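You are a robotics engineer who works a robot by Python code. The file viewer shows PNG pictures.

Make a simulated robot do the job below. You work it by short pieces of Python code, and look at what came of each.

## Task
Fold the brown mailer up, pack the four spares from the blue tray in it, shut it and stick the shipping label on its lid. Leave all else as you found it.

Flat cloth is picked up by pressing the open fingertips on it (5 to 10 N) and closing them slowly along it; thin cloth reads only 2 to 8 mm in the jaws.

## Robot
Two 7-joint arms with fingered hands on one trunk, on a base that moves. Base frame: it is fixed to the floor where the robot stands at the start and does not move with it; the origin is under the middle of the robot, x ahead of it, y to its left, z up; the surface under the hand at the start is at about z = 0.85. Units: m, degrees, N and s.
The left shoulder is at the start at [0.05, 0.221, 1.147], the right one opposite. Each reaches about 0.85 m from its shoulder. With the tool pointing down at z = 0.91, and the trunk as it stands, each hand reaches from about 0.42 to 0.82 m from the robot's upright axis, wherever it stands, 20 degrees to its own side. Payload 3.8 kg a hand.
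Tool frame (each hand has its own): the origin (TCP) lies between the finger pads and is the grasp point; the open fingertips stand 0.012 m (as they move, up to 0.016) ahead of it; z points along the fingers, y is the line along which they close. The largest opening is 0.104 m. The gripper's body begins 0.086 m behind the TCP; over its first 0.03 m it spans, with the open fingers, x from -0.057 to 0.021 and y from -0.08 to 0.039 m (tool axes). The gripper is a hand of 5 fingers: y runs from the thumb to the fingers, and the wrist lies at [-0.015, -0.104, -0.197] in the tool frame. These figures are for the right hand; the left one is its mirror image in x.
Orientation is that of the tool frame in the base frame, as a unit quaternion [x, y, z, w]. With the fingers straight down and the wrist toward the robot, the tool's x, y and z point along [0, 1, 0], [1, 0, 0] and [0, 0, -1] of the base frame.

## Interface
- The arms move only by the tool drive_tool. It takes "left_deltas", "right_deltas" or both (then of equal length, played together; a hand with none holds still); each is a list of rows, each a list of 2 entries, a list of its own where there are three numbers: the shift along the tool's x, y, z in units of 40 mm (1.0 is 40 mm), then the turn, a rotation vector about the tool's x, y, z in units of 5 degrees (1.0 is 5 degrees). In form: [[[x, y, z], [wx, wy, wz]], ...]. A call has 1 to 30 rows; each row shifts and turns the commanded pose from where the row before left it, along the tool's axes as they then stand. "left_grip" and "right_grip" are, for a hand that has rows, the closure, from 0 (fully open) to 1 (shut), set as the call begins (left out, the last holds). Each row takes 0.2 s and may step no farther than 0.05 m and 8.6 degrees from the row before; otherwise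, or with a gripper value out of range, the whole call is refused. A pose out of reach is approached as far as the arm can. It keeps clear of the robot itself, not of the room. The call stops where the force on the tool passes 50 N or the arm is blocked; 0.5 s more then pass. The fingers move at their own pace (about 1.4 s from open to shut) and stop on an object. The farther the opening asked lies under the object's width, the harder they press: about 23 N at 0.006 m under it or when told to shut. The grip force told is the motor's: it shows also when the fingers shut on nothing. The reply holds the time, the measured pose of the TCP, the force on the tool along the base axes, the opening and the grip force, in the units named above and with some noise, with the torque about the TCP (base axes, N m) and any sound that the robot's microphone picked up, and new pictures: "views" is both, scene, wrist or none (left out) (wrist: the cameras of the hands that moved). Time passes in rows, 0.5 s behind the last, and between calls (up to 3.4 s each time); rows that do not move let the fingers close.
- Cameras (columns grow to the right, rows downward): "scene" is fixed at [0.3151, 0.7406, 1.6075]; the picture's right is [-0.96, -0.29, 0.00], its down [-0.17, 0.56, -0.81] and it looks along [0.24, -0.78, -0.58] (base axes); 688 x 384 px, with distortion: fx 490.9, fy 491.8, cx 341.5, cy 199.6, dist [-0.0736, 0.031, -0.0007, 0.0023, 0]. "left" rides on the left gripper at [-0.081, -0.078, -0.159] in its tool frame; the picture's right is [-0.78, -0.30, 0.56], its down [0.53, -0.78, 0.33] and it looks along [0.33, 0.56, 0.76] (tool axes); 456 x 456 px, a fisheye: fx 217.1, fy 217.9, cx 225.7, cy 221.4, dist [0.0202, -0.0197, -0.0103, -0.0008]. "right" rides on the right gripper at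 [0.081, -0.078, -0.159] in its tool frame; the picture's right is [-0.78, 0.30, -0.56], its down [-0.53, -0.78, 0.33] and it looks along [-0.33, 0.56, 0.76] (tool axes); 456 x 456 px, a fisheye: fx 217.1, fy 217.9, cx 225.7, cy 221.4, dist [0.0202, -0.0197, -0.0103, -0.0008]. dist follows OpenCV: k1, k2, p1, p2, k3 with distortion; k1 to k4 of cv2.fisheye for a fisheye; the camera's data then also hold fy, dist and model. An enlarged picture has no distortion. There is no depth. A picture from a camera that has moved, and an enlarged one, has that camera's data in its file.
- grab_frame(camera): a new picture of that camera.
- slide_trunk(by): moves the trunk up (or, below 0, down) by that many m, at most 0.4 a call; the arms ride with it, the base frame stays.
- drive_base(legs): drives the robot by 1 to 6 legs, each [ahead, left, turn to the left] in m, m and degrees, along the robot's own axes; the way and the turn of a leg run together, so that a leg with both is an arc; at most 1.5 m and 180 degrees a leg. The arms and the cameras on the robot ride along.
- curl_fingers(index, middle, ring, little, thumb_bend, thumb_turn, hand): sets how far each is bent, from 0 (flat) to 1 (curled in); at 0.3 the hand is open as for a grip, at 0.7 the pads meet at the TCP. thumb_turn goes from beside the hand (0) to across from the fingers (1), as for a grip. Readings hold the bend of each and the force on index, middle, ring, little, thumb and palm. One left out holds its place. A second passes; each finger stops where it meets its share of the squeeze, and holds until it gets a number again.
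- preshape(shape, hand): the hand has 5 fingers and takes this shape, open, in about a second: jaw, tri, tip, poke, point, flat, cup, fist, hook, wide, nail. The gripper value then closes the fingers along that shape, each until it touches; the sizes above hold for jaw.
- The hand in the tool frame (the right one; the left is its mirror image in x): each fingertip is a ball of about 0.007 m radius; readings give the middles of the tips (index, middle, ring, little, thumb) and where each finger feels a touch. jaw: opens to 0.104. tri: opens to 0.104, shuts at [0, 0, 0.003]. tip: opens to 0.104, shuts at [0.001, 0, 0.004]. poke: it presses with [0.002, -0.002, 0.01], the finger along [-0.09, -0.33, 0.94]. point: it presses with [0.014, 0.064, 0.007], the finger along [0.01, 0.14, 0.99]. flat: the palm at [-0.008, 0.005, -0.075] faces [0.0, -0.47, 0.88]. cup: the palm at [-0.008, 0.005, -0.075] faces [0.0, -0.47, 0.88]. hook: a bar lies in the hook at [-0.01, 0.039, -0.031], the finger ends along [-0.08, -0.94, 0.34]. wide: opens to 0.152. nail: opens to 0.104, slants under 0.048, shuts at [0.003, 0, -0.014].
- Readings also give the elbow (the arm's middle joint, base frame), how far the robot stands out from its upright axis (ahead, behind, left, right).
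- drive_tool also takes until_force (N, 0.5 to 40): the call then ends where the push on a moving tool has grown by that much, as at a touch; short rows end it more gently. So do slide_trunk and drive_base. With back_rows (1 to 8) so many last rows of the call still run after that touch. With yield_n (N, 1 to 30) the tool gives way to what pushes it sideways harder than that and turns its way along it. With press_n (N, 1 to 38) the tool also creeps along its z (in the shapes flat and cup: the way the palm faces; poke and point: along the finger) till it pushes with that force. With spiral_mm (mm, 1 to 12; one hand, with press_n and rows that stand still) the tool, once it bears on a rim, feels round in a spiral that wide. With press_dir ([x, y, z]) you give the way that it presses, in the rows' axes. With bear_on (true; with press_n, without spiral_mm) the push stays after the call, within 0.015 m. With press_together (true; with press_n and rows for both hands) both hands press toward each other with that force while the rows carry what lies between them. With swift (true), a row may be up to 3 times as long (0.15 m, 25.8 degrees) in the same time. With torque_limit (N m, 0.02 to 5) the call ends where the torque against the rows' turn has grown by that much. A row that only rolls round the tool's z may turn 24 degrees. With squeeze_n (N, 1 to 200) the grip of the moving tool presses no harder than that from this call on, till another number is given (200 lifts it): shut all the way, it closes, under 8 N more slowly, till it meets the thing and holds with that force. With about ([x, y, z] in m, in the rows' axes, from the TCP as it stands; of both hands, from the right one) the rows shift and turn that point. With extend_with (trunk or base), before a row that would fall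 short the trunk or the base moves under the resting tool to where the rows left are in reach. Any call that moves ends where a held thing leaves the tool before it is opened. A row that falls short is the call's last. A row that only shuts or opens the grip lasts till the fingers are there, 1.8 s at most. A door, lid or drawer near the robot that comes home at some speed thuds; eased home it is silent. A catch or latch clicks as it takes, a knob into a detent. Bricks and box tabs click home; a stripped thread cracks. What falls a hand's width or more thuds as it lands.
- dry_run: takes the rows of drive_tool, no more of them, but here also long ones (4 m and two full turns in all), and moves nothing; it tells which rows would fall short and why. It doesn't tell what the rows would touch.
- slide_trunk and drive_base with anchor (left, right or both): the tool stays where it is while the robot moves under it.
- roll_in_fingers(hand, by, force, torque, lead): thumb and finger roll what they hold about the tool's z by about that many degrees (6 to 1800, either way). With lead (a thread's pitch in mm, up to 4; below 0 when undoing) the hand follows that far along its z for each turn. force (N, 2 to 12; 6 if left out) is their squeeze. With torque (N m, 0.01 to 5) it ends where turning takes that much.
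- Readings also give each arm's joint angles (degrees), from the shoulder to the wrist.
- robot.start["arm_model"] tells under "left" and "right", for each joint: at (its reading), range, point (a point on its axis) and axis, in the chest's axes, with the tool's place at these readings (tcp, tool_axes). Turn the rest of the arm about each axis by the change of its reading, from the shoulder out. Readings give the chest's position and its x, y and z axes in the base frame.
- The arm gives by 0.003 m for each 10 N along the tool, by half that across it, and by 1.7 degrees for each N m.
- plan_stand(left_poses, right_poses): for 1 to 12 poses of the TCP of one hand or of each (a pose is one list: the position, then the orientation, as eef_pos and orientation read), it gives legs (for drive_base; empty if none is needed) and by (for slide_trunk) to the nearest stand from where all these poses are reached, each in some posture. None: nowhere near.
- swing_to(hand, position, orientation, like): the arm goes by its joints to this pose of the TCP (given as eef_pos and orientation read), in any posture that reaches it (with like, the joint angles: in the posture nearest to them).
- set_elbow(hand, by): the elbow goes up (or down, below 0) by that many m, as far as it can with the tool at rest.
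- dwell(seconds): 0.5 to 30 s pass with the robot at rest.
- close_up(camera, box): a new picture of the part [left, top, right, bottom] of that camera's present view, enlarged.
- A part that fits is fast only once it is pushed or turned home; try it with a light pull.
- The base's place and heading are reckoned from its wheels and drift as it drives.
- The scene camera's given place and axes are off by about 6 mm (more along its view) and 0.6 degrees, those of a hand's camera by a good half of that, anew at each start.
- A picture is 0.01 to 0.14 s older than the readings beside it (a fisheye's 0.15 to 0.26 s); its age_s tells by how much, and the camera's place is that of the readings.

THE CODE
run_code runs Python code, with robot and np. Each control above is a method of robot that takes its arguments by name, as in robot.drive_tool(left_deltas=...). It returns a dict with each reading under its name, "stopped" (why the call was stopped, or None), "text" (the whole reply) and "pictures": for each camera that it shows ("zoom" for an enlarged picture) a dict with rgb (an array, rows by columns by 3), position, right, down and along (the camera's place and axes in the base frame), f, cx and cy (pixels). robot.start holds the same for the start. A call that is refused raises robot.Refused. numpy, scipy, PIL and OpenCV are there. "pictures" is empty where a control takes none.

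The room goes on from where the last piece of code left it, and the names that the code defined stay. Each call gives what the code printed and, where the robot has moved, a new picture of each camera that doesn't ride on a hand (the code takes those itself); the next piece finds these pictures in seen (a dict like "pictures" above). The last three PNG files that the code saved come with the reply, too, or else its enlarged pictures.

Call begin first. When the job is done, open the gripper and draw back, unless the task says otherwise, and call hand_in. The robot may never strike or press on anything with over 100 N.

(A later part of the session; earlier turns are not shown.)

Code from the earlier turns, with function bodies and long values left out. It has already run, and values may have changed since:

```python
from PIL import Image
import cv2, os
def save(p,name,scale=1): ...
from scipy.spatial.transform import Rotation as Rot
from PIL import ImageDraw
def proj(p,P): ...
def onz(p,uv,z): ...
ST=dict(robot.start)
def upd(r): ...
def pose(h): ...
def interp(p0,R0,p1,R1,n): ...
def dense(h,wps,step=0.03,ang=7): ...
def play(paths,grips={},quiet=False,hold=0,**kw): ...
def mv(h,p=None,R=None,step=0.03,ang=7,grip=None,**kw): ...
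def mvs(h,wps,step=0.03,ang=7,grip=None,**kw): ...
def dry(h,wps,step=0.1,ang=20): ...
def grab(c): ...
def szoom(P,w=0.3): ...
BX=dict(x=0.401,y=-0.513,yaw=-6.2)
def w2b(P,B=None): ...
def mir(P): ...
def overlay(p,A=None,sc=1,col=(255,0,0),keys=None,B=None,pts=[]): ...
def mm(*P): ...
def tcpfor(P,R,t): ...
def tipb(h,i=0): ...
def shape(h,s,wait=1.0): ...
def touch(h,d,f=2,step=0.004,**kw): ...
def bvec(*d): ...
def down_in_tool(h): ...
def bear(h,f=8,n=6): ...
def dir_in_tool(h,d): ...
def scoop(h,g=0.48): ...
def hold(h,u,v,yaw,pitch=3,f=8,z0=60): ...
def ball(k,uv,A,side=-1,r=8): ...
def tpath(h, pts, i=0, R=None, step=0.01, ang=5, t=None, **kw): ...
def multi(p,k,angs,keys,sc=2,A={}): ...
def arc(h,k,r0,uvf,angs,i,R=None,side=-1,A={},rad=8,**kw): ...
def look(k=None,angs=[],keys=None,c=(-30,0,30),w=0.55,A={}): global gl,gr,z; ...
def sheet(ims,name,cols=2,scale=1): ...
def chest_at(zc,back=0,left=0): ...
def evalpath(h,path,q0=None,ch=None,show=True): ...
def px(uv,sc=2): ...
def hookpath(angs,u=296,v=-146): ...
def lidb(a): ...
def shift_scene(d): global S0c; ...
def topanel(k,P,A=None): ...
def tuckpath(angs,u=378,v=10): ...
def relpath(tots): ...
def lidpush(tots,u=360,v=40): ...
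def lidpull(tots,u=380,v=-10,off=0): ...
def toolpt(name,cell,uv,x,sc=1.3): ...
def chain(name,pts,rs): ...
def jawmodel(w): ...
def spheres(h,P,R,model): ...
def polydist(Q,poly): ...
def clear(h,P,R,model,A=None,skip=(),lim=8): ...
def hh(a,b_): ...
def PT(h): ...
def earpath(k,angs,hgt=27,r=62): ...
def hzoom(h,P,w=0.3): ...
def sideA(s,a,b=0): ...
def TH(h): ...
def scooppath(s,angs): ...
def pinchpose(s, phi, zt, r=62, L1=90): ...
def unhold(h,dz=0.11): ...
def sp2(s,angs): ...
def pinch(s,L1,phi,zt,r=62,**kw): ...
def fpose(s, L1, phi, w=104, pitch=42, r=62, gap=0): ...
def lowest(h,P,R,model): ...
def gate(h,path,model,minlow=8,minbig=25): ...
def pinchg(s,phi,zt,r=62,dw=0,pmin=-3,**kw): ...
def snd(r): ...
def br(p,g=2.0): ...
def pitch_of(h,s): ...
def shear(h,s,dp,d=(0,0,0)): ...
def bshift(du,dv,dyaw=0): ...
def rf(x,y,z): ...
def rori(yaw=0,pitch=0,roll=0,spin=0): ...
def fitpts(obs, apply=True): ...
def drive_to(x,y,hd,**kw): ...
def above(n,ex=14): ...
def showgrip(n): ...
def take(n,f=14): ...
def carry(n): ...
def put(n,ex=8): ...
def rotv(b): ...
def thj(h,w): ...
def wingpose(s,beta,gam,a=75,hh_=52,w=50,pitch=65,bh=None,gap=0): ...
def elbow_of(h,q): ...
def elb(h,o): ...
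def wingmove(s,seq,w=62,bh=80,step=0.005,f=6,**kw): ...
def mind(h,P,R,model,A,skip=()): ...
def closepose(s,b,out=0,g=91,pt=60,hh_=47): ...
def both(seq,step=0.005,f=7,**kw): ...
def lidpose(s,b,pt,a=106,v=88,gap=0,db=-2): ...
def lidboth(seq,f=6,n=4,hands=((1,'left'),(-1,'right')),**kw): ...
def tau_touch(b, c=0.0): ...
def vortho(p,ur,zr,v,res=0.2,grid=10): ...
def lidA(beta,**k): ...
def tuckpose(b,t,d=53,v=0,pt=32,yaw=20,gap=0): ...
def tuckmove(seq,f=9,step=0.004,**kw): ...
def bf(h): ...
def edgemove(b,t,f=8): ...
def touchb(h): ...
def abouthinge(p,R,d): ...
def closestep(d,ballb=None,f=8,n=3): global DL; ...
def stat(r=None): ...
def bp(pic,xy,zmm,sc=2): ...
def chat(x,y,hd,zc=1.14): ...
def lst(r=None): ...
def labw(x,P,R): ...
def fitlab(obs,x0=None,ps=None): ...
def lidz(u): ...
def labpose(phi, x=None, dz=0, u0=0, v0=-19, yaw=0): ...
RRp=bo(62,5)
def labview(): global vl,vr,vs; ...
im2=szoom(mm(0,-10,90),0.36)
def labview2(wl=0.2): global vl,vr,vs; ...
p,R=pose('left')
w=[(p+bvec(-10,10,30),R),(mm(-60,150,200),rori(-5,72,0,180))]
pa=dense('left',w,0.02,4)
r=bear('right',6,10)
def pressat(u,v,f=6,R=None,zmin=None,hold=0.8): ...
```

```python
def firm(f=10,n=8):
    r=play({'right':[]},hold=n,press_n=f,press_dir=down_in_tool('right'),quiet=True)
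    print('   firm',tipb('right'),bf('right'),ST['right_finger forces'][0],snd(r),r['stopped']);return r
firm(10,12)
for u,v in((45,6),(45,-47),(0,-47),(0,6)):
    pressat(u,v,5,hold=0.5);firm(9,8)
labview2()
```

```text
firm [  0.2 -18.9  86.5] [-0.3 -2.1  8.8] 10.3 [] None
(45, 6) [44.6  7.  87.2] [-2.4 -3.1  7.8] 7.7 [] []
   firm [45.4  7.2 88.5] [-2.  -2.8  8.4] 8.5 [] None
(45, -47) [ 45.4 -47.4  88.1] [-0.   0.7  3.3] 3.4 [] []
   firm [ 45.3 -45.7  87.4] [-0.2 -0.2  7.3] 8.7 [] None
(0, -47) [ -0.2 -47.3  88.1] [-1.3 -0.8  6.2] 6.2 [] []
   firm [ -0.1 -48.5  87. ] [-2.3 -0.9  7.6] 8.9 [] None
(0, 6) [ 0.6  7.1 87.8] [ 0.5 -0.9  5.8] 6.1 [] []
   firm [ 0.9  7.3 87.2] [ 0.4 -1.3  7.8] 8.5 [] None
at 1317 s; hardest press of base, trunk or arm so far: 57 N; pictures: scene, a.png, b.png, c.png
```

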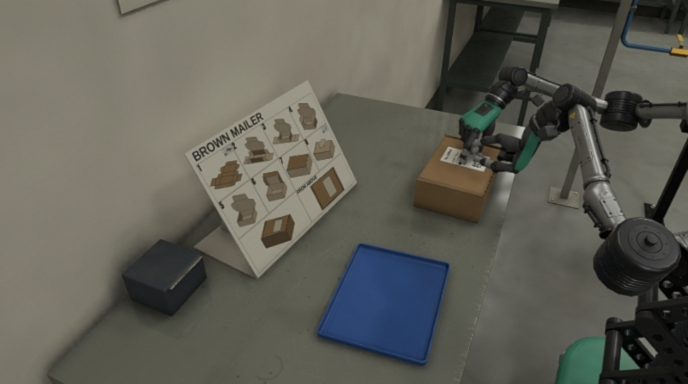

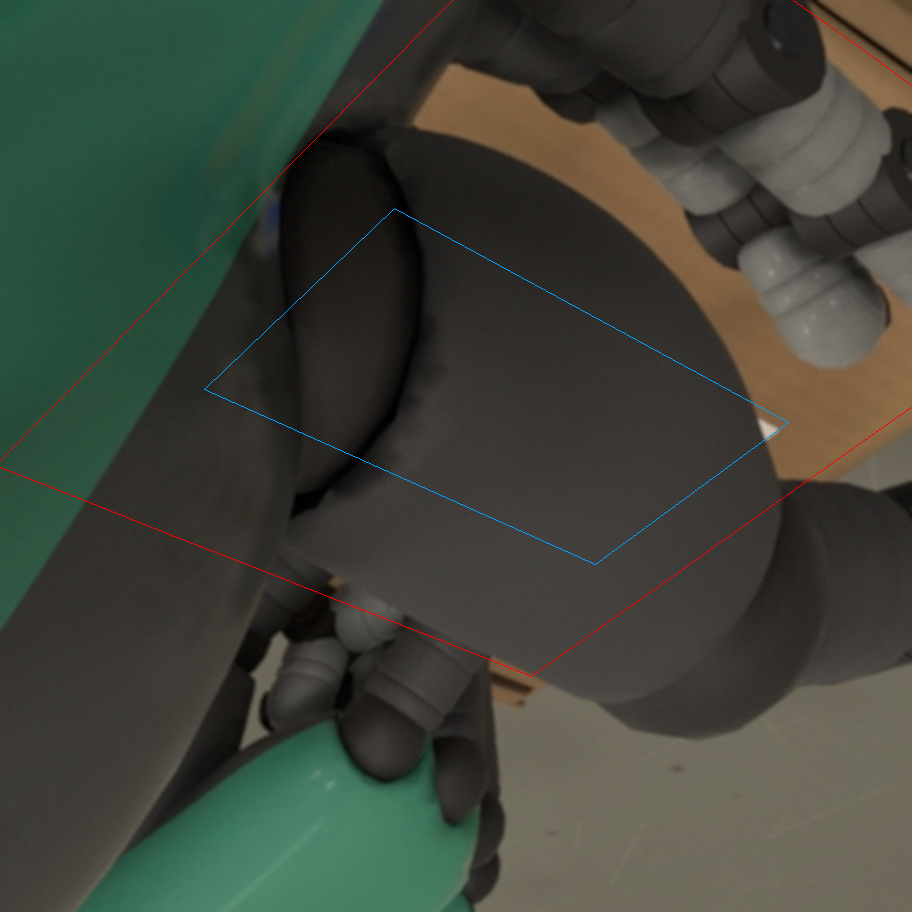

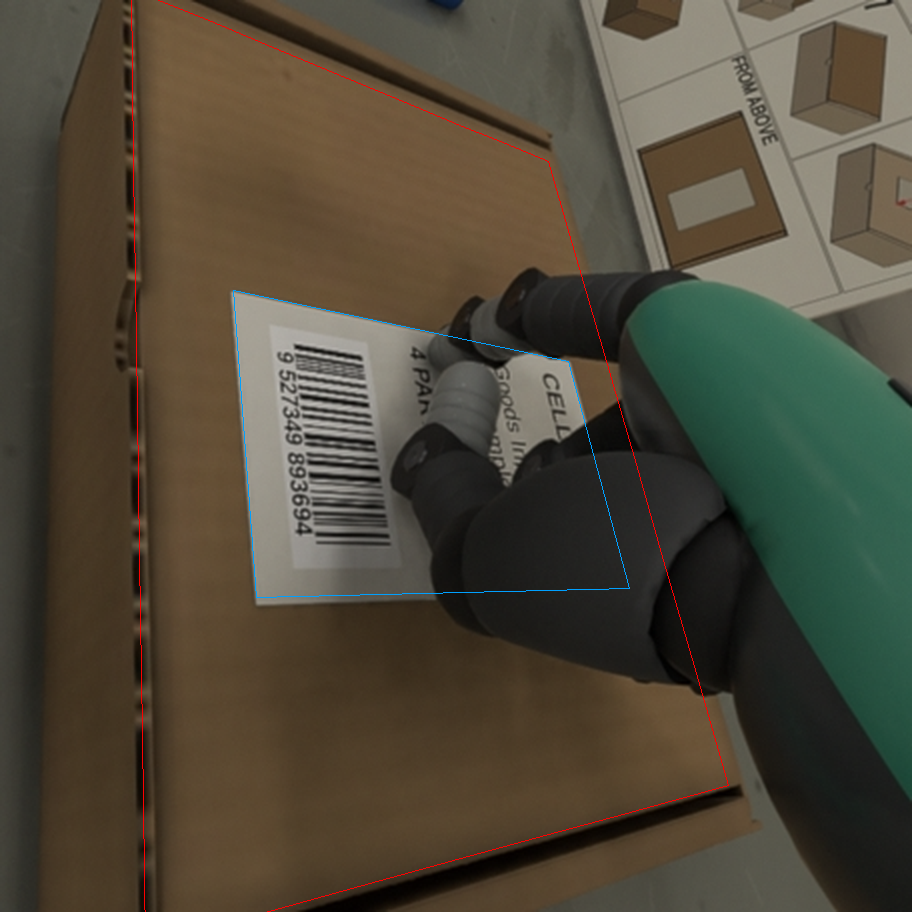

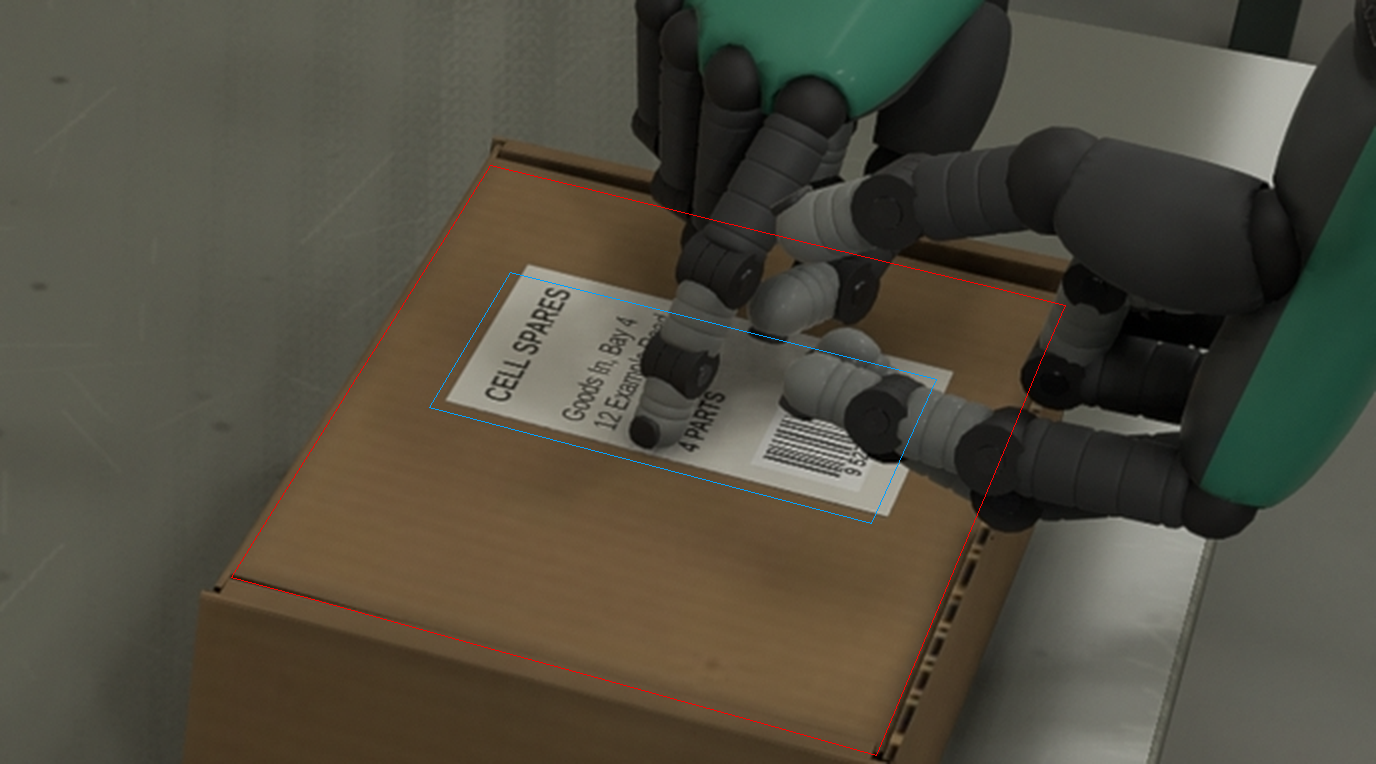

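```python
pa=[(tcpfor(mm(u,v,90),RRp,PT('right')),RRp) for u,v in((-45,6),(-45,-20),(-45,-47))];evalpath('right',pa);print([hh(('left',*pose('left'),'trishut'),('right',A_,B_,'point')) for A_,B_ in pa])
for u,v in((-45,6),(-45,-47),(-45,-20)):
    pressat(u,v,4,hold=0.5);firm(8,8)
s_before=szoom(mm(0,-10,90),0.36)
firm(3.5,6)
t=tipb('right');p,R=pose('right')
pa=interp(p,R,p+bvec(88,0,2.5),R,22)
r=play({'right':pa},press_n=3.5,press_dir=down_in_tool('right'),quiet=True);print(tipb('right'),Rot.from_euler('z',-BX['yaw'],degrees=True).apply(r['right_force']).round(1),snd(r),r['stopped'])
t=tipb('right');tpath('right',[mm(t[0],t[1],110),mm(20,-110,190)],0,RRp,step=0.015,quiet=True,t=PT('right'))
labview2();s_after=vs
```

```text
maxerr 0.000 minmargin 39 first [ 65.  30. -44.  87.  75. -74. -24.] last [ 64.  36. -40.  87.  79. -76. -29.] err 
['lit1/idx0 137', 'lit1/idx0 158', 'lit1/idx1 181']
(-45, 6) [-45.4   8.   84.9] [-1.8 -1.2  4.7] 5.1 [] []
   firm [-46.4   7.7  84.3] [-1.9 -1.6  7.4] 7.9 [] None
(-45, -47) [-44.1 -47.3  85.1] [ 0.6 -0.6  2.7] 2.8 [] []
   firm [-44.2 -47.3  87.2] [ 0.6 -0.8  6.7] 7.9 [] None
(-45, -20) [-47.1 -20.2  85.3] [-1.5 -2.4  6.2] 6.5 [] []
   firm [-46.5 -19.4  83.8] [-2.1 -2.2  7.1] 7.9 [] None
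   firm [-43.7 -20.1  86.1] [-1.7 -0.5  5.1] 3.6 [] None
[ 42.1 -20.1  89.2] [-1.8 -0.3  4.1] [] None
at 1344 s; hardest press of base, trunk or arm so far: 57 N; pictures: scene, a.png, b.png, c.png
```

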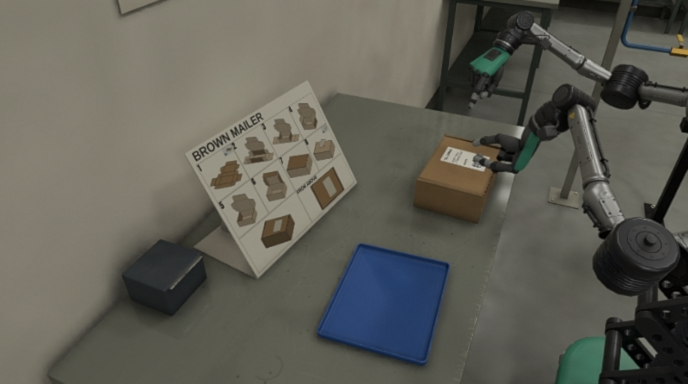

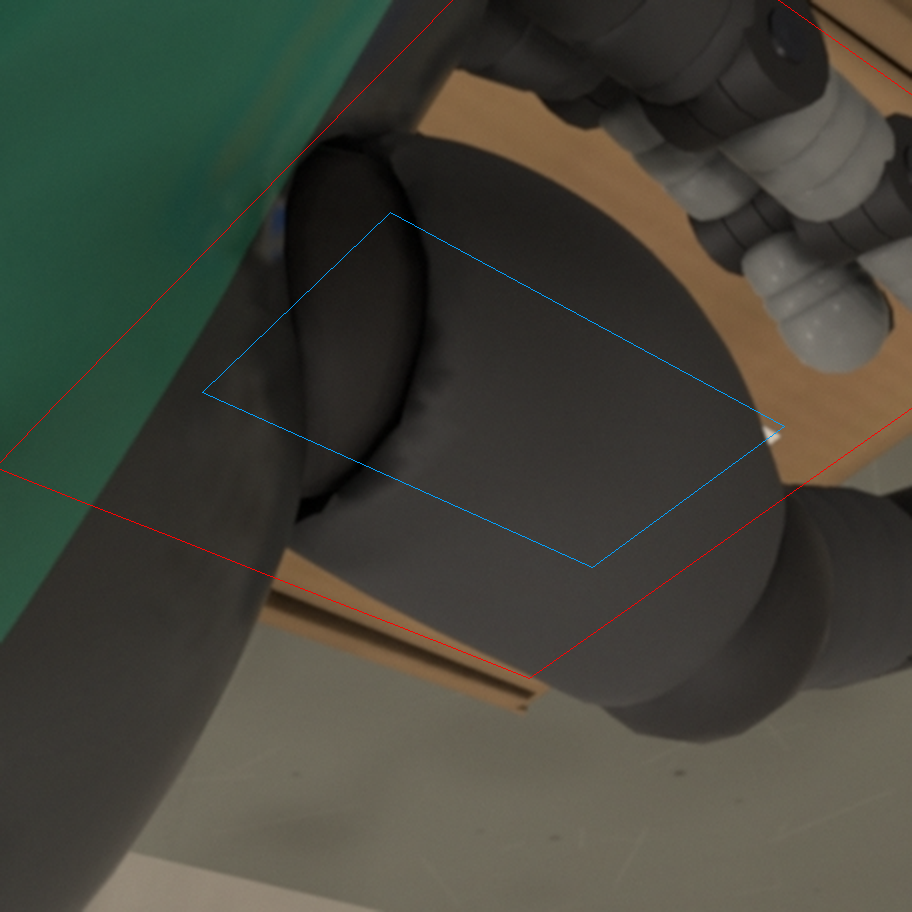

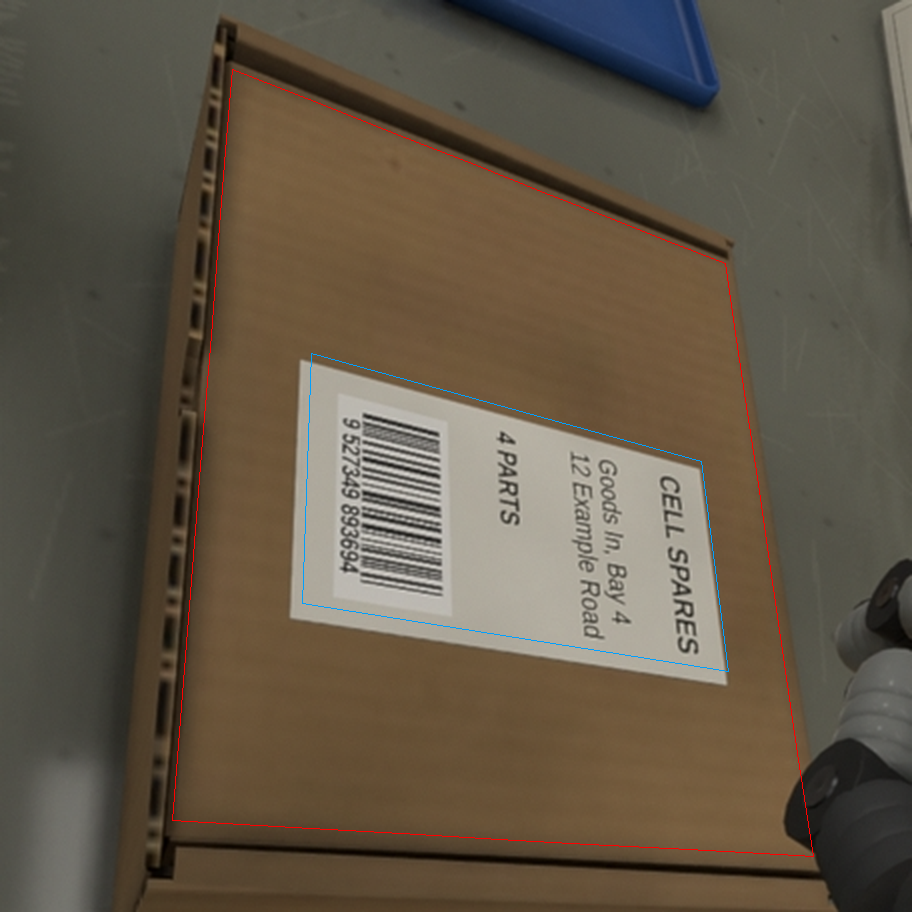

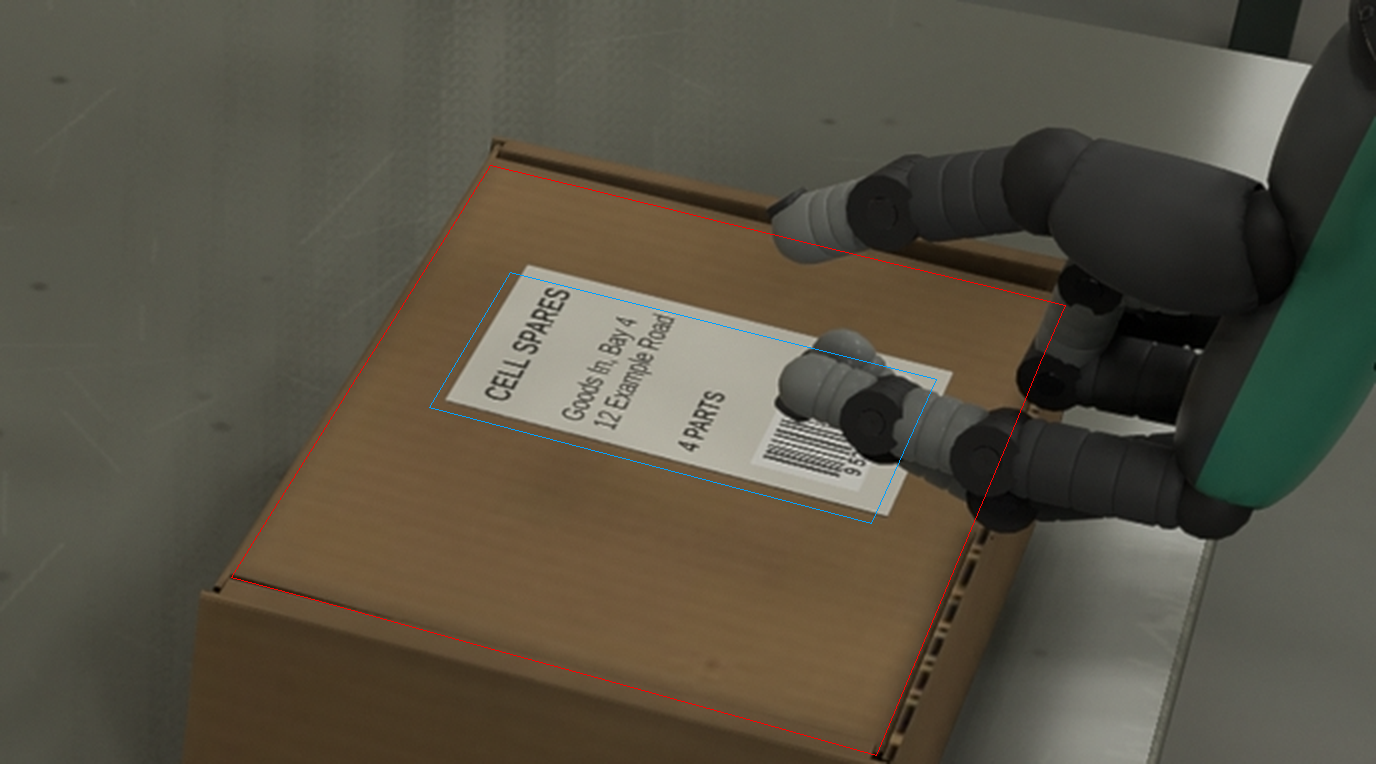

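```python
mv('left',mm(-40,260,220),pose('left')[1],quiet=True)
s0=szoom(mm(0,-20,82),0.24)
tpath('right',[mm(-69,-21,115),mm(-69,-21,92)],0,RRp,step=0.015,quiet=True,t=PT('right'))
r=touch('right',[0,0,-0.010],2,step=0.0015,quiet=True);firm(2.5,5)
out=[s0]
for k in range(2):
    p,R=pose('right');d=9 if k==0 else 5
    r=play({'right':interp(p,R,p+bvec(d,0,0),R,d)},press_n=2.5,press_dir=down_in_tool('right'),quiet=True)
    print(tipb('right'),Rot.from_euler('z',-BX['yaw'],degrees=True).apply(r['right_force']).round(1),touchb('right'),snd(r))
    s1=szoom(mm(0,-20,82),0.24);out.append(s1)
    g0,g1=[cv2.cvtColor(s['rgb'],cv2.COLOR_RGB2GRAY).astype(np.float32)[70:300,90:330] for s in(s0,s1)]
    shf=cv2.phaseCorrelate(g0,g1);print('label shift px',np.round(shf[0],2),'mm/px',0.24/688*1000)
    if np.hypot(*shf[0])>3:break
sheet(out,'a.png',cols=2,scale=1.3)
```

```text
t=1350 | R p=[0.2328, -0.4528, 0.9304] F=[-0.2, -0.5, 1.8] w=0.0 ff=[1.6, 0.0, 0.0, 0.1, 0.1, 0.1] touch=[(0, [0.0135, 0.0632, 0.0057])] || hardest press of base, trunk or arm so far: 57 N / stops so far: 2 / stopped in row 7 (right hand): the force on the tool changed by as much as was asked; the commanded pose now lies on the row's line, as far along as the tool got
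   firm [-67.4 -21.3  84.7] [-0.8  0.2  1.6] 2.5 [] None
[-57.1 -22.1  85.3] [-0.7 -0.5  1.8] [(0, array([-57.4, -22.9,  80.8]))] []
label shift px [-1.79 -0.74] mm/px 0.3488372093023256
[-53.4 -21.1  85.3] [-0.8 -0.   2.1] [(0, array([-53.7, -20.7,  79.8]))] []
label shift px [-2.32 -0.67] mm/px 0.3488372093023256
at 1355 s; hardest press of base, trunk or arm so far: 57 N; pictures: scene, a.png
```

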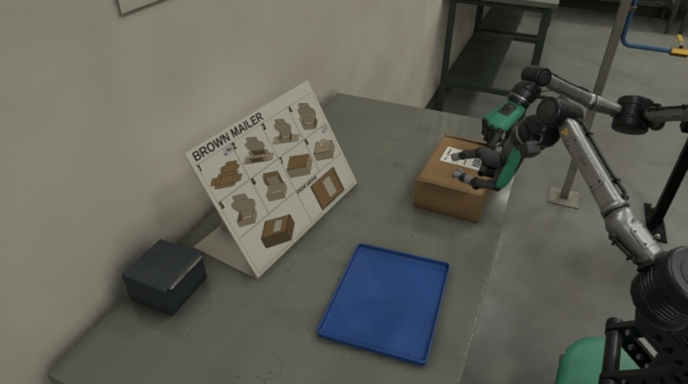

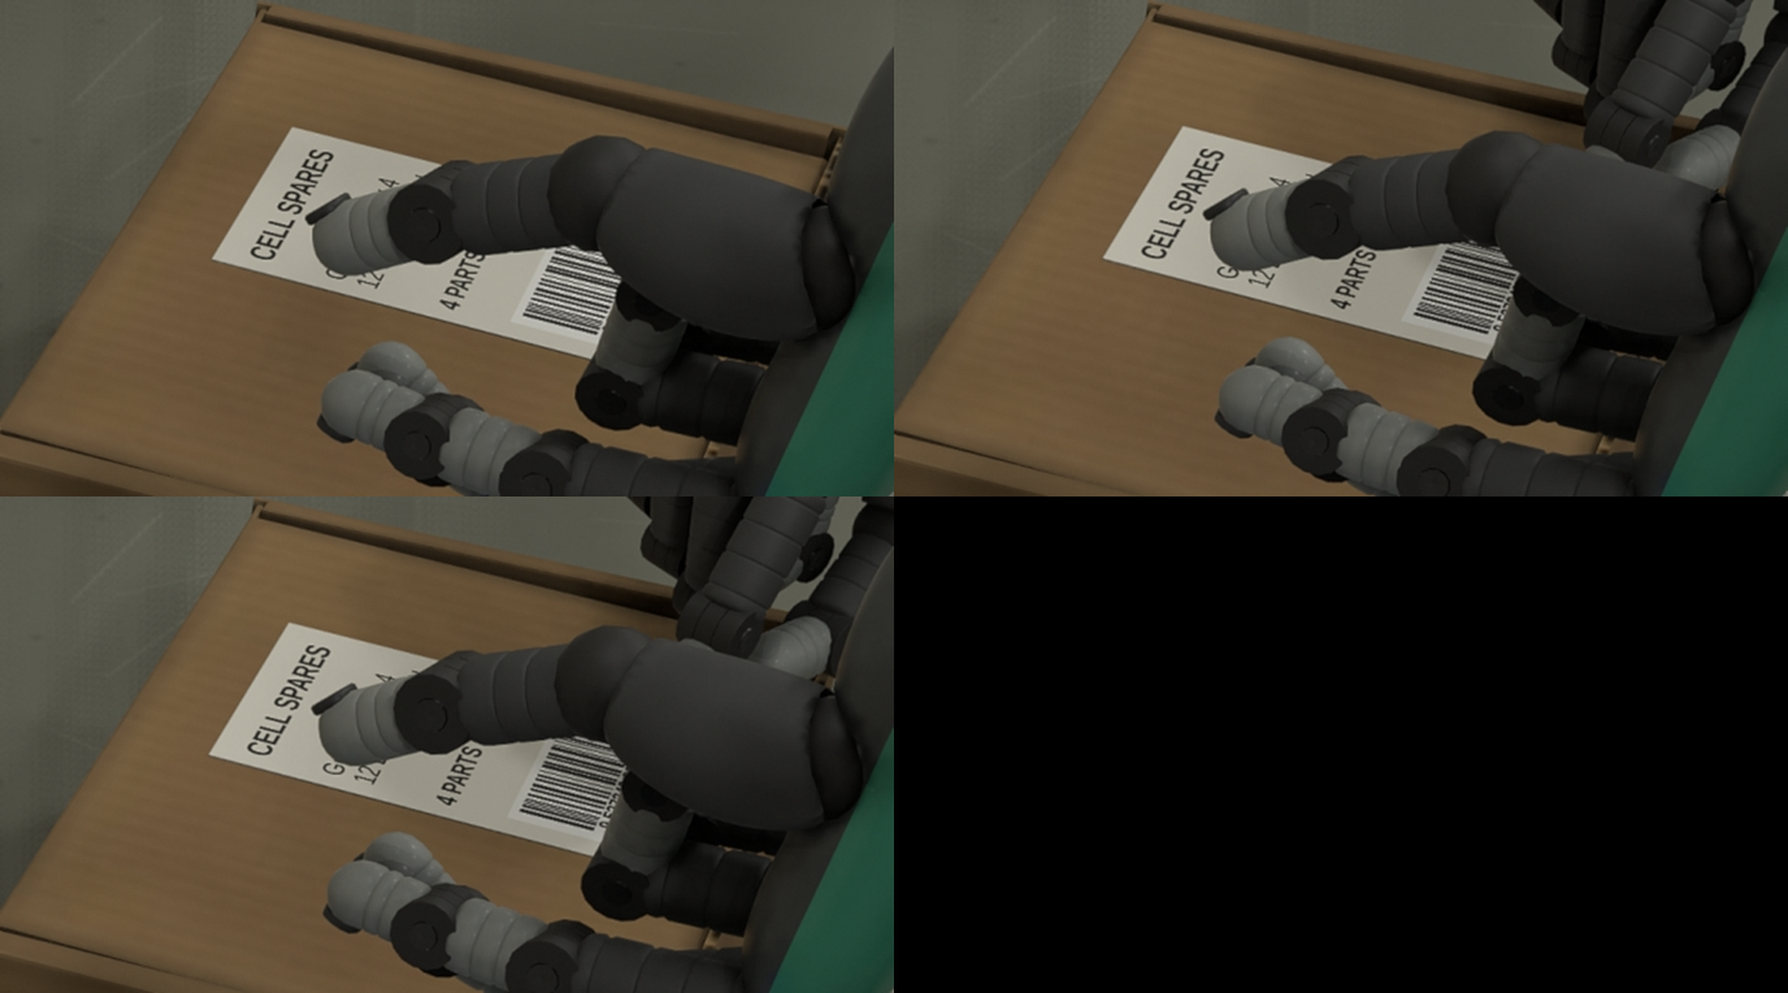

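```python
firm(8,7)
t=tipb('right');tpath('right',[mm(t[0],t[1],105)],0,RRp,step=0.005,quiet=True,t=PT('right'))
# left hand back to a fingers-down pose, away from the box
PLk=np.array(rf(0.52,0.26,1.12));RLk=rori(-30,15)
pa=dense('left',[(np.array(rf(0.64,0.22,1.10)),pose('left')[1]),(PLk,RLk)],0.03,7);evalpath('left',pa);gate('left',pa,jawmodel(104),120,150)
print([hh(('left',A_,B_,jawmodel(104)),('right',*pose('right'),'point')) for A_,B_ in pa[::5]])
play({'left':pa},quiet=True)
tpath('right',[mm(-40,-40,150),mm(90,40,190)],0,RRp,step=0.02,quiet=True,t=PT('right'))
upd(robot.dwell(seconds=1))
vr=hzoom('right',mm(0,0,82),0.36);save(vr,'a.png',2)
vs=szoom(mm(0,0,55),0.42);save(vs,'b.png',2)
```

```text
firm [-53.8 -21.3  85.1] [-1.5 -1.2  5.9] 8.3 [] None
  maxerr 0.000 minmargin 23 first [  88.   56.  -59.  107.   67.  -87. -140.] last [ 69.  70. -29. 112.  87. -72.   6.] err 
['litE/idx2 232', 'lit2/idx1 209', 'lit2/idx1 214', 'idx2/idx1 235', 'idxE/idx1 256', 'idxE/idx1 287']
at 1368 s; hardest press of base, trunk or arm so far: 57 N; pictures: scene, a.png, b.png
```

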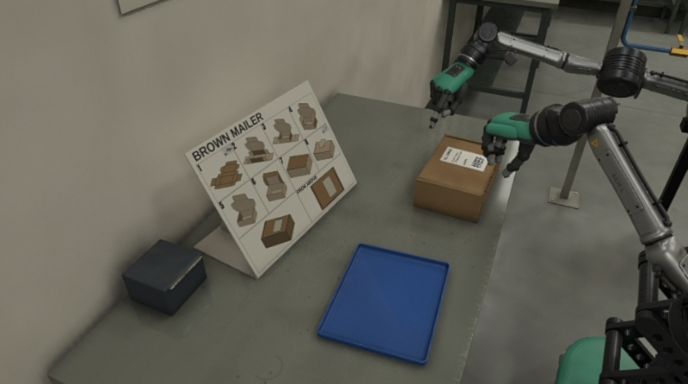

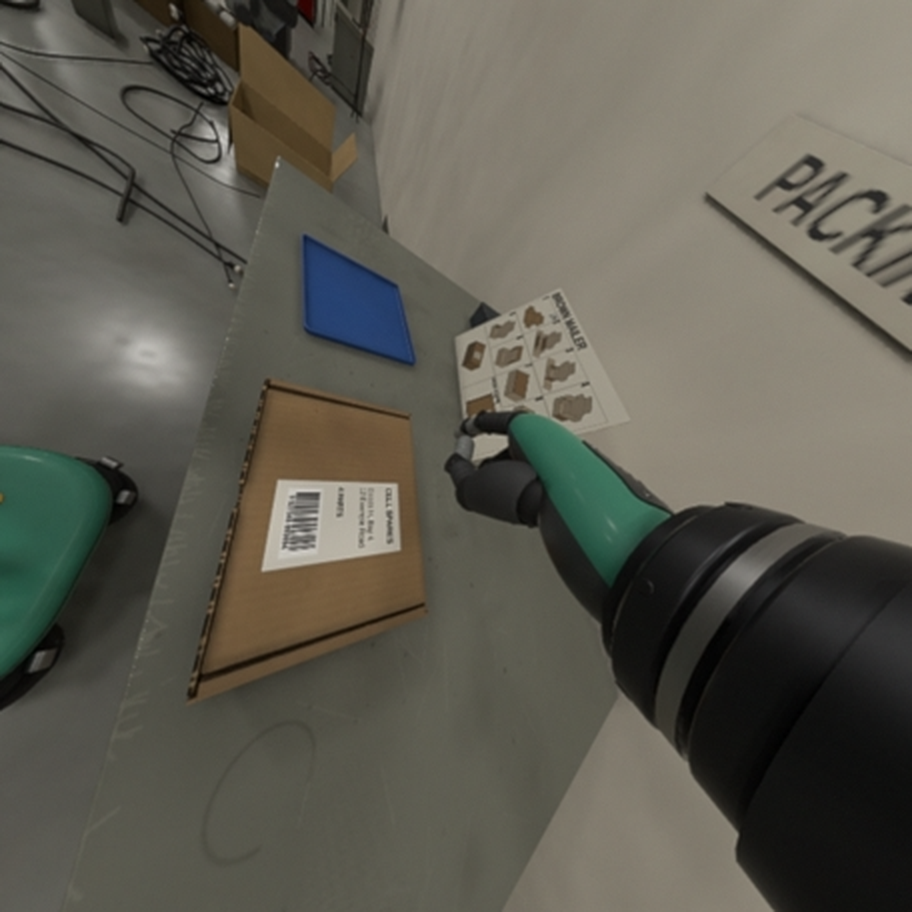

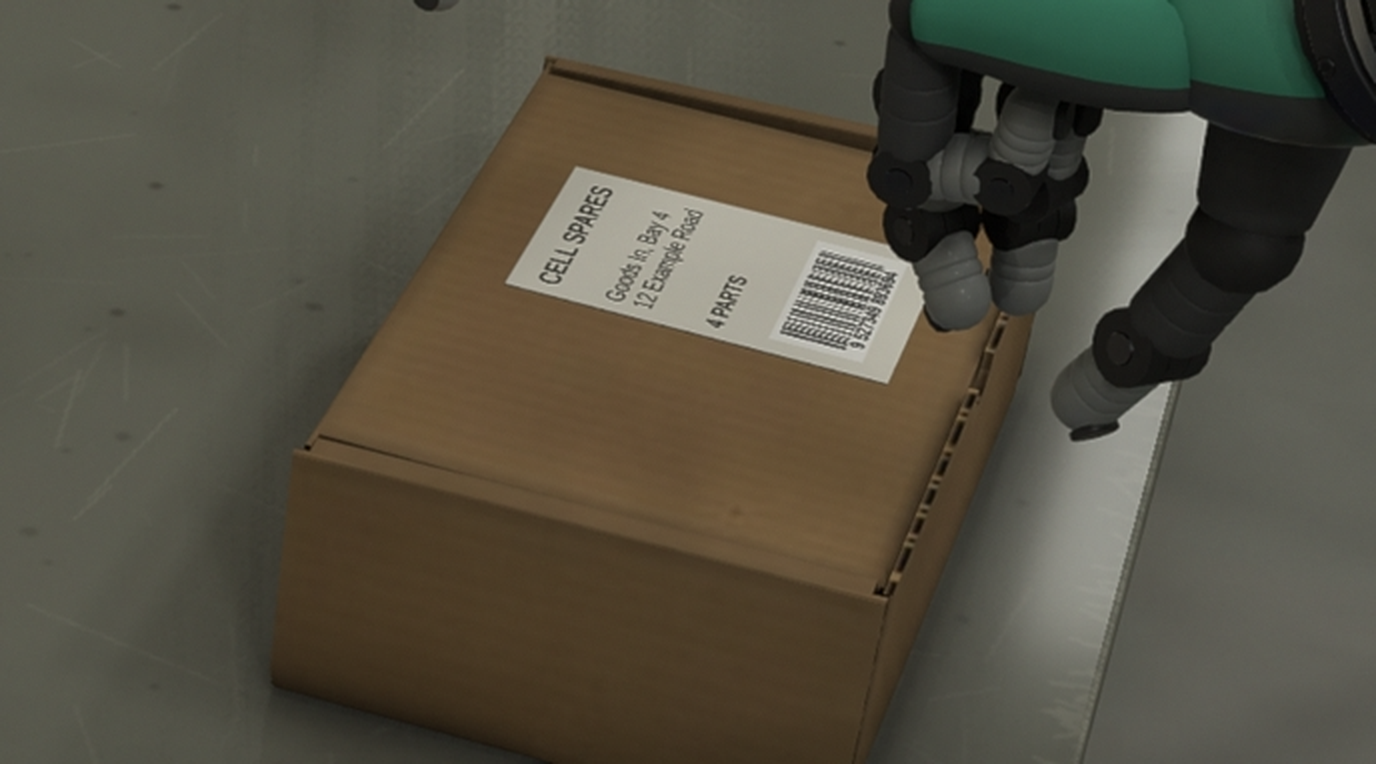

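```python
cb=np.array([w2b(onz(vr,px(p),0.9335))*1000 for p in((410,413),(427,611),(190,700),(267,379))])
cl=np.array([w2b(onz(vr,px(p),0.85+zz/1000))*1000 for p,zz in(((398,484),83),((401,550),83),((262,571),79),((277,480),79))])
print('box',cb.round(1),'label',cl.round(1),'offset',(cl.mean(0)-cb.mean(0)).round(1))
PRk=np.array(rf(0.52,-0.26,1.13));RRk=rori(30,15)
pb=dense('right',[(pose('right')[0]+[0,0,0.05],pose('right')[1]),(PRk,RRk)],0.03,6);evalpath('right',pb);gate('right',pb,'point',130,150)
play({'right':pb},quiet=True)
r=upd(robot.drive_base(legs=[[-0.15,0,0]]));print(r['stopped'])
shape('right','jaw',0.5);shape('left','jaw',0.5)
play({'left':[],'right':[]},{'left':0,'right':0},hold=5,quiet=True,squeeze_n=200)
r=upd(robot.dwell(seconds=10));print(ST['left_grip_width'],ST['right_grip_width'],pose('left')[0],pose('right')[0],snd(r))
now=grab('scene');sheet([robot.start['pictures']['scene'],now],'a.png',cols=1,scale=2)
save(szoom(mm(0,0,50),0.45),'b.png',2);save(hzoom('right',mm(-20,0,50),0.42),'c.png',2)
```

```text
box [[  81.1  128.1   83.5]
 [  83.  -122.3   83.5]
 [ -79.4 -125.    83.5]
 [ -80.9  124.9   83.5]] label [[ 57.6  16.3  83. ]
 [ 57.6 -59.3  83. ]
 [-57.1 -59.4  79. ]
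 [-58.2  16.6  79. ]] offset [ -1.  -22.9  -2.5]
  maxerr 0.166 minmargin 3 first [104.  -3. -40.  11.  75. -77. -53.] last [ 119.   19.  -32.    5.   63. -101.  -43.] err [0.003 0.007 0.014 0.034 0.054 0.073 0.091 0.108 0.124 0.139 0.153 0.166]
None
0.0982 0.0988 [ 0.1119 -0.0665  1.1184] [ 0.2398 -0.3863  1.0379] []
at 1384 s; hardest press of base, trunk or arm so far: 57 N; pictures: scene, a.png, b.png, c.png
```

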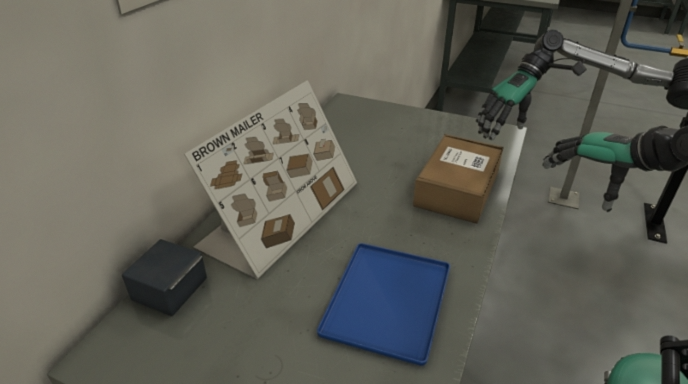

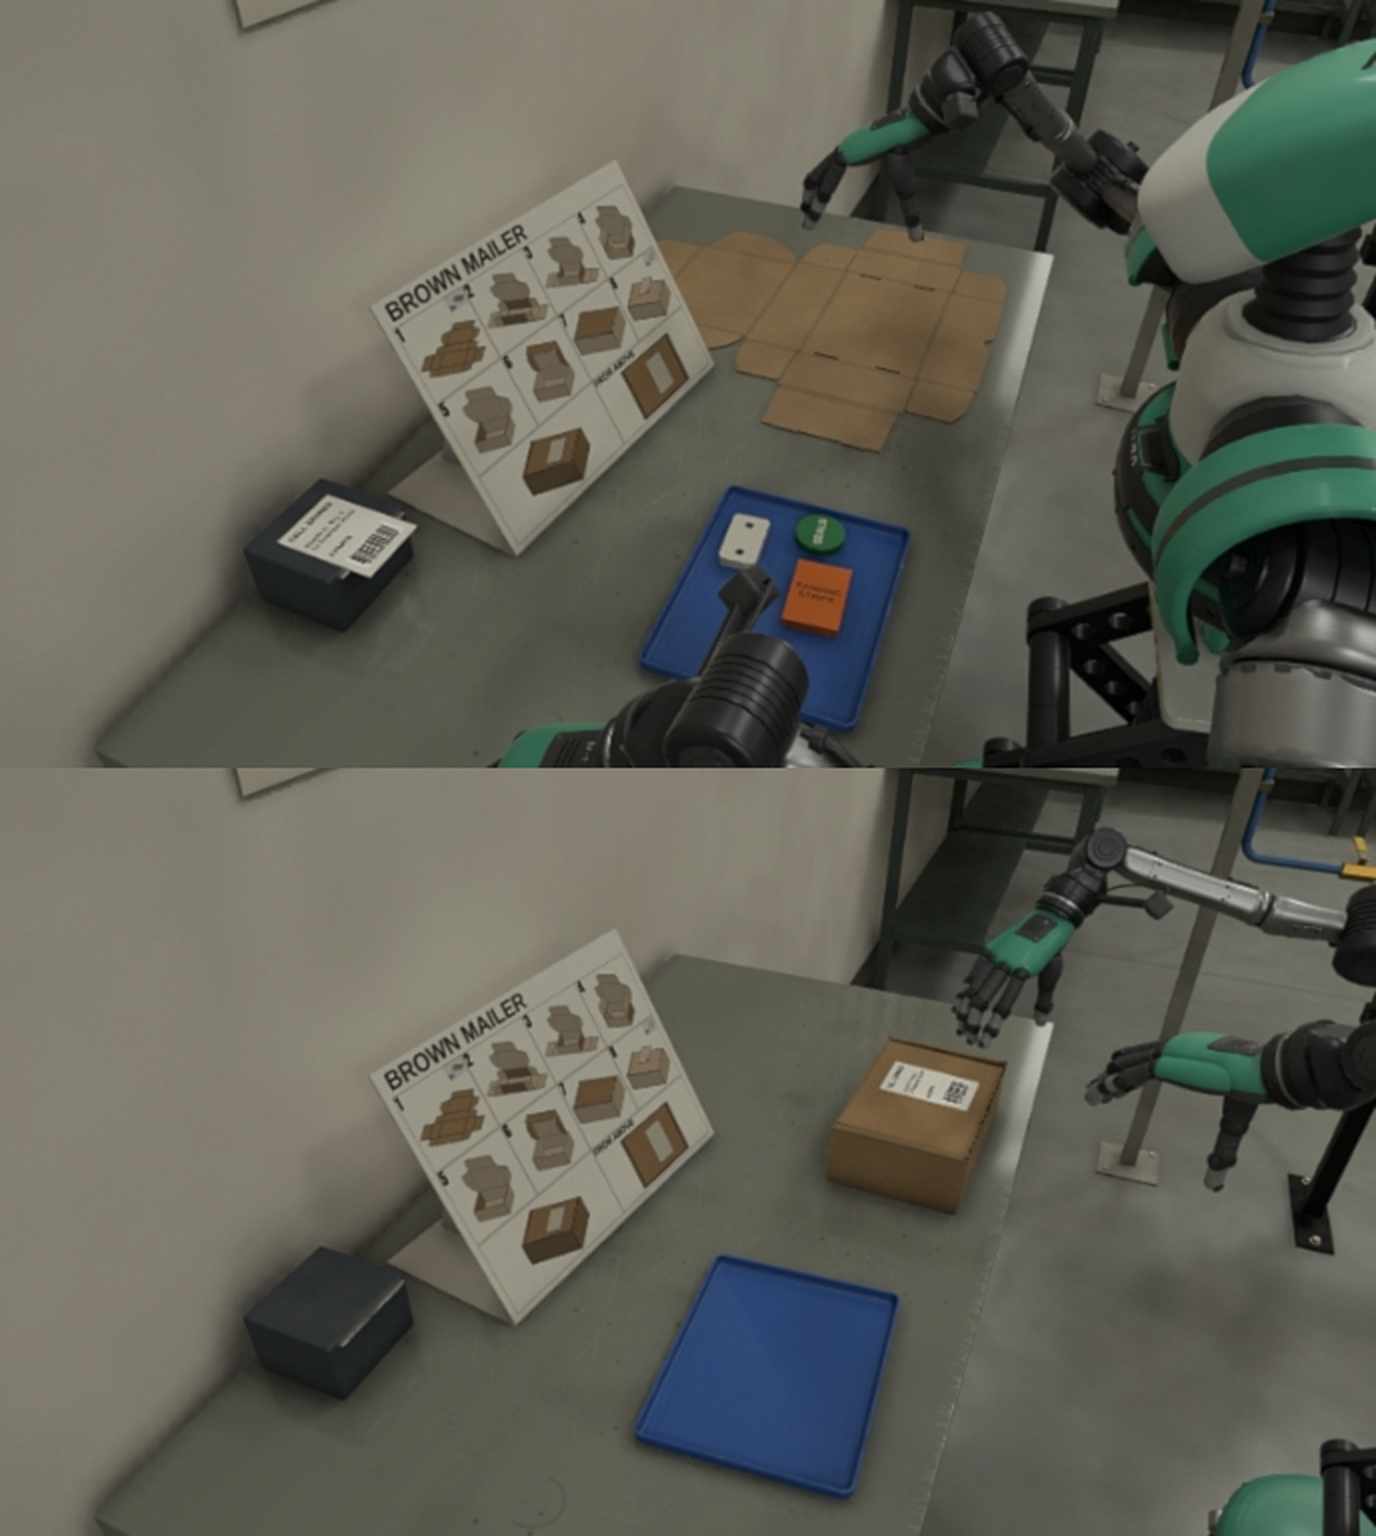

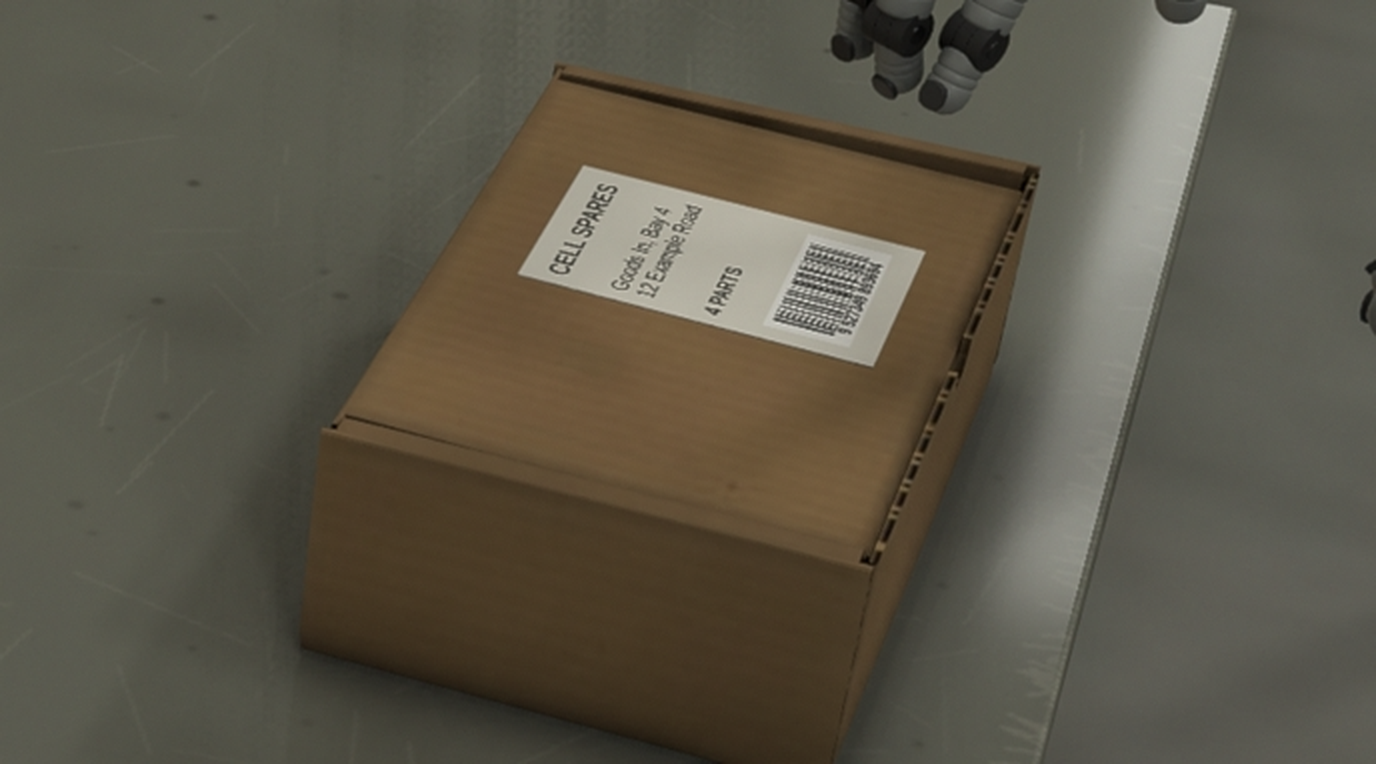

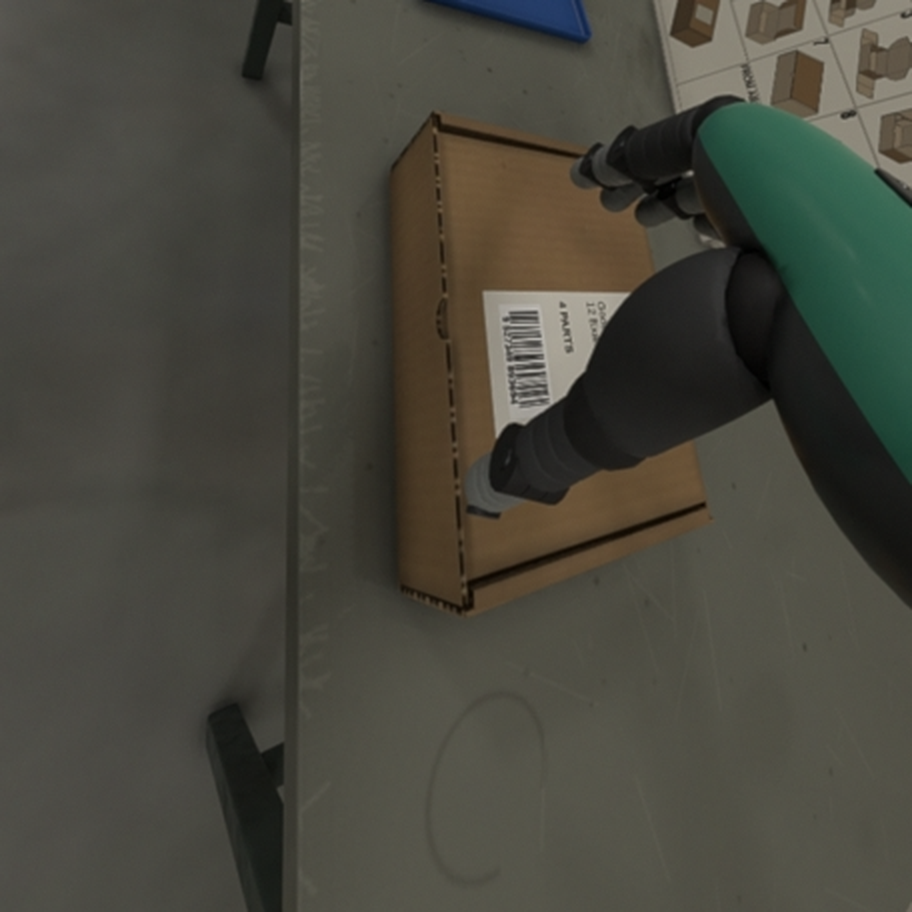

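```python
print(ST['right_joint angles'],ST['right_elbow'],ST['chest position'],ST['robot x, y, heading'],pose('right')[0],pose('right')[1].as_quat().round(3),RRk.as_quat().round(3),PRk,pb[0][0],pb[-1][0])
r=upd(robot.drive_base(legs=[[-0.12,0,0]]));print(r['stopped'],snd(r),pose('right')[0])
PRk=np.array(rf(0.55,-0.26,1.10));dry('right',[(PRk,rori(30,15))]);
```

```text
[102.2, -3.0, -40.4, 12.0, 74.8, -76.3, -53.2] [-0.1482, -0.4771, 1.1775] [-0.4361, -0.232, 1.1414] [-0.4491, -0.2305, -10.3] [ 0.2398 -0.3863  1.0379] [0.315 0.948 0.04  0.015] [0.572 0.81  0.107 0.075] [ 0.1671 -0.6068  1.13  ] [ 0.3891 -0.4148  1.0554] [ 0.1671 -0.6068  1.13  ]
None [] [ 0.1208 -0.3678  1.0365]
every row is in reach
right fingertips at the last pose, as now bent (base frame): [[-0.026, -0.536, 1.113], [-0.021, -0.552, 1.112], [-0.016, -0.568, 1.115], [-0.017, -0.585, 1.133], [-0.133, -0.58, 1.083]]
at 1386 s; hardest press of base, trunk or arm so far: 57 N; pictures: scene
```

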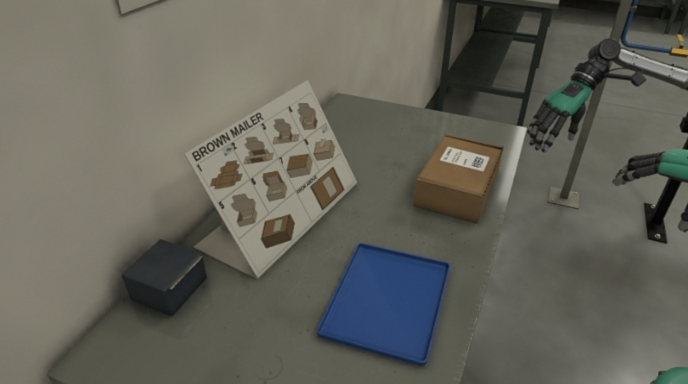

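```python
r=upd(robot.dwell(seconds=5));print(snd(r),ST['left_grip_width'],ST['right_grip_width'],[l for l in r['text'].split('\n') if 'hardest' in l or 'stops' in l])
save(szoom(mm(0,0,45),0.48),'a.png',2);save(hzoom('right',mm(-20,0,50),0.36),'b.png',2)
s0=robot.start['pictures']['scene'];n0=robot.grab_frame(camera='scene')['pictures']['scene']
print('tray corner shifts mm',[(np.linalg.norm(onz(n0,px(b1),0.862)-onz(s0,px(a1),0.862))*1000).round() for a1,b1 in(((731,487),(720,488)),((911,529),(899,528)),((640,664),(636,669)),((855,729),(851,729)))])
```

```text
[] 0.0982 0.0988 ['hardest press of base, trunk or arm so far: 57 N', 'stops so far: 2']
tray corner shifts mm [np.float64(13.0), np.float64(13.0), np.float64(7.0), np.float64(4.0)]
at 1391 s; hardest press of base, trunk or arm so far: 57 N; pictures: scene, a.png, b.png
```

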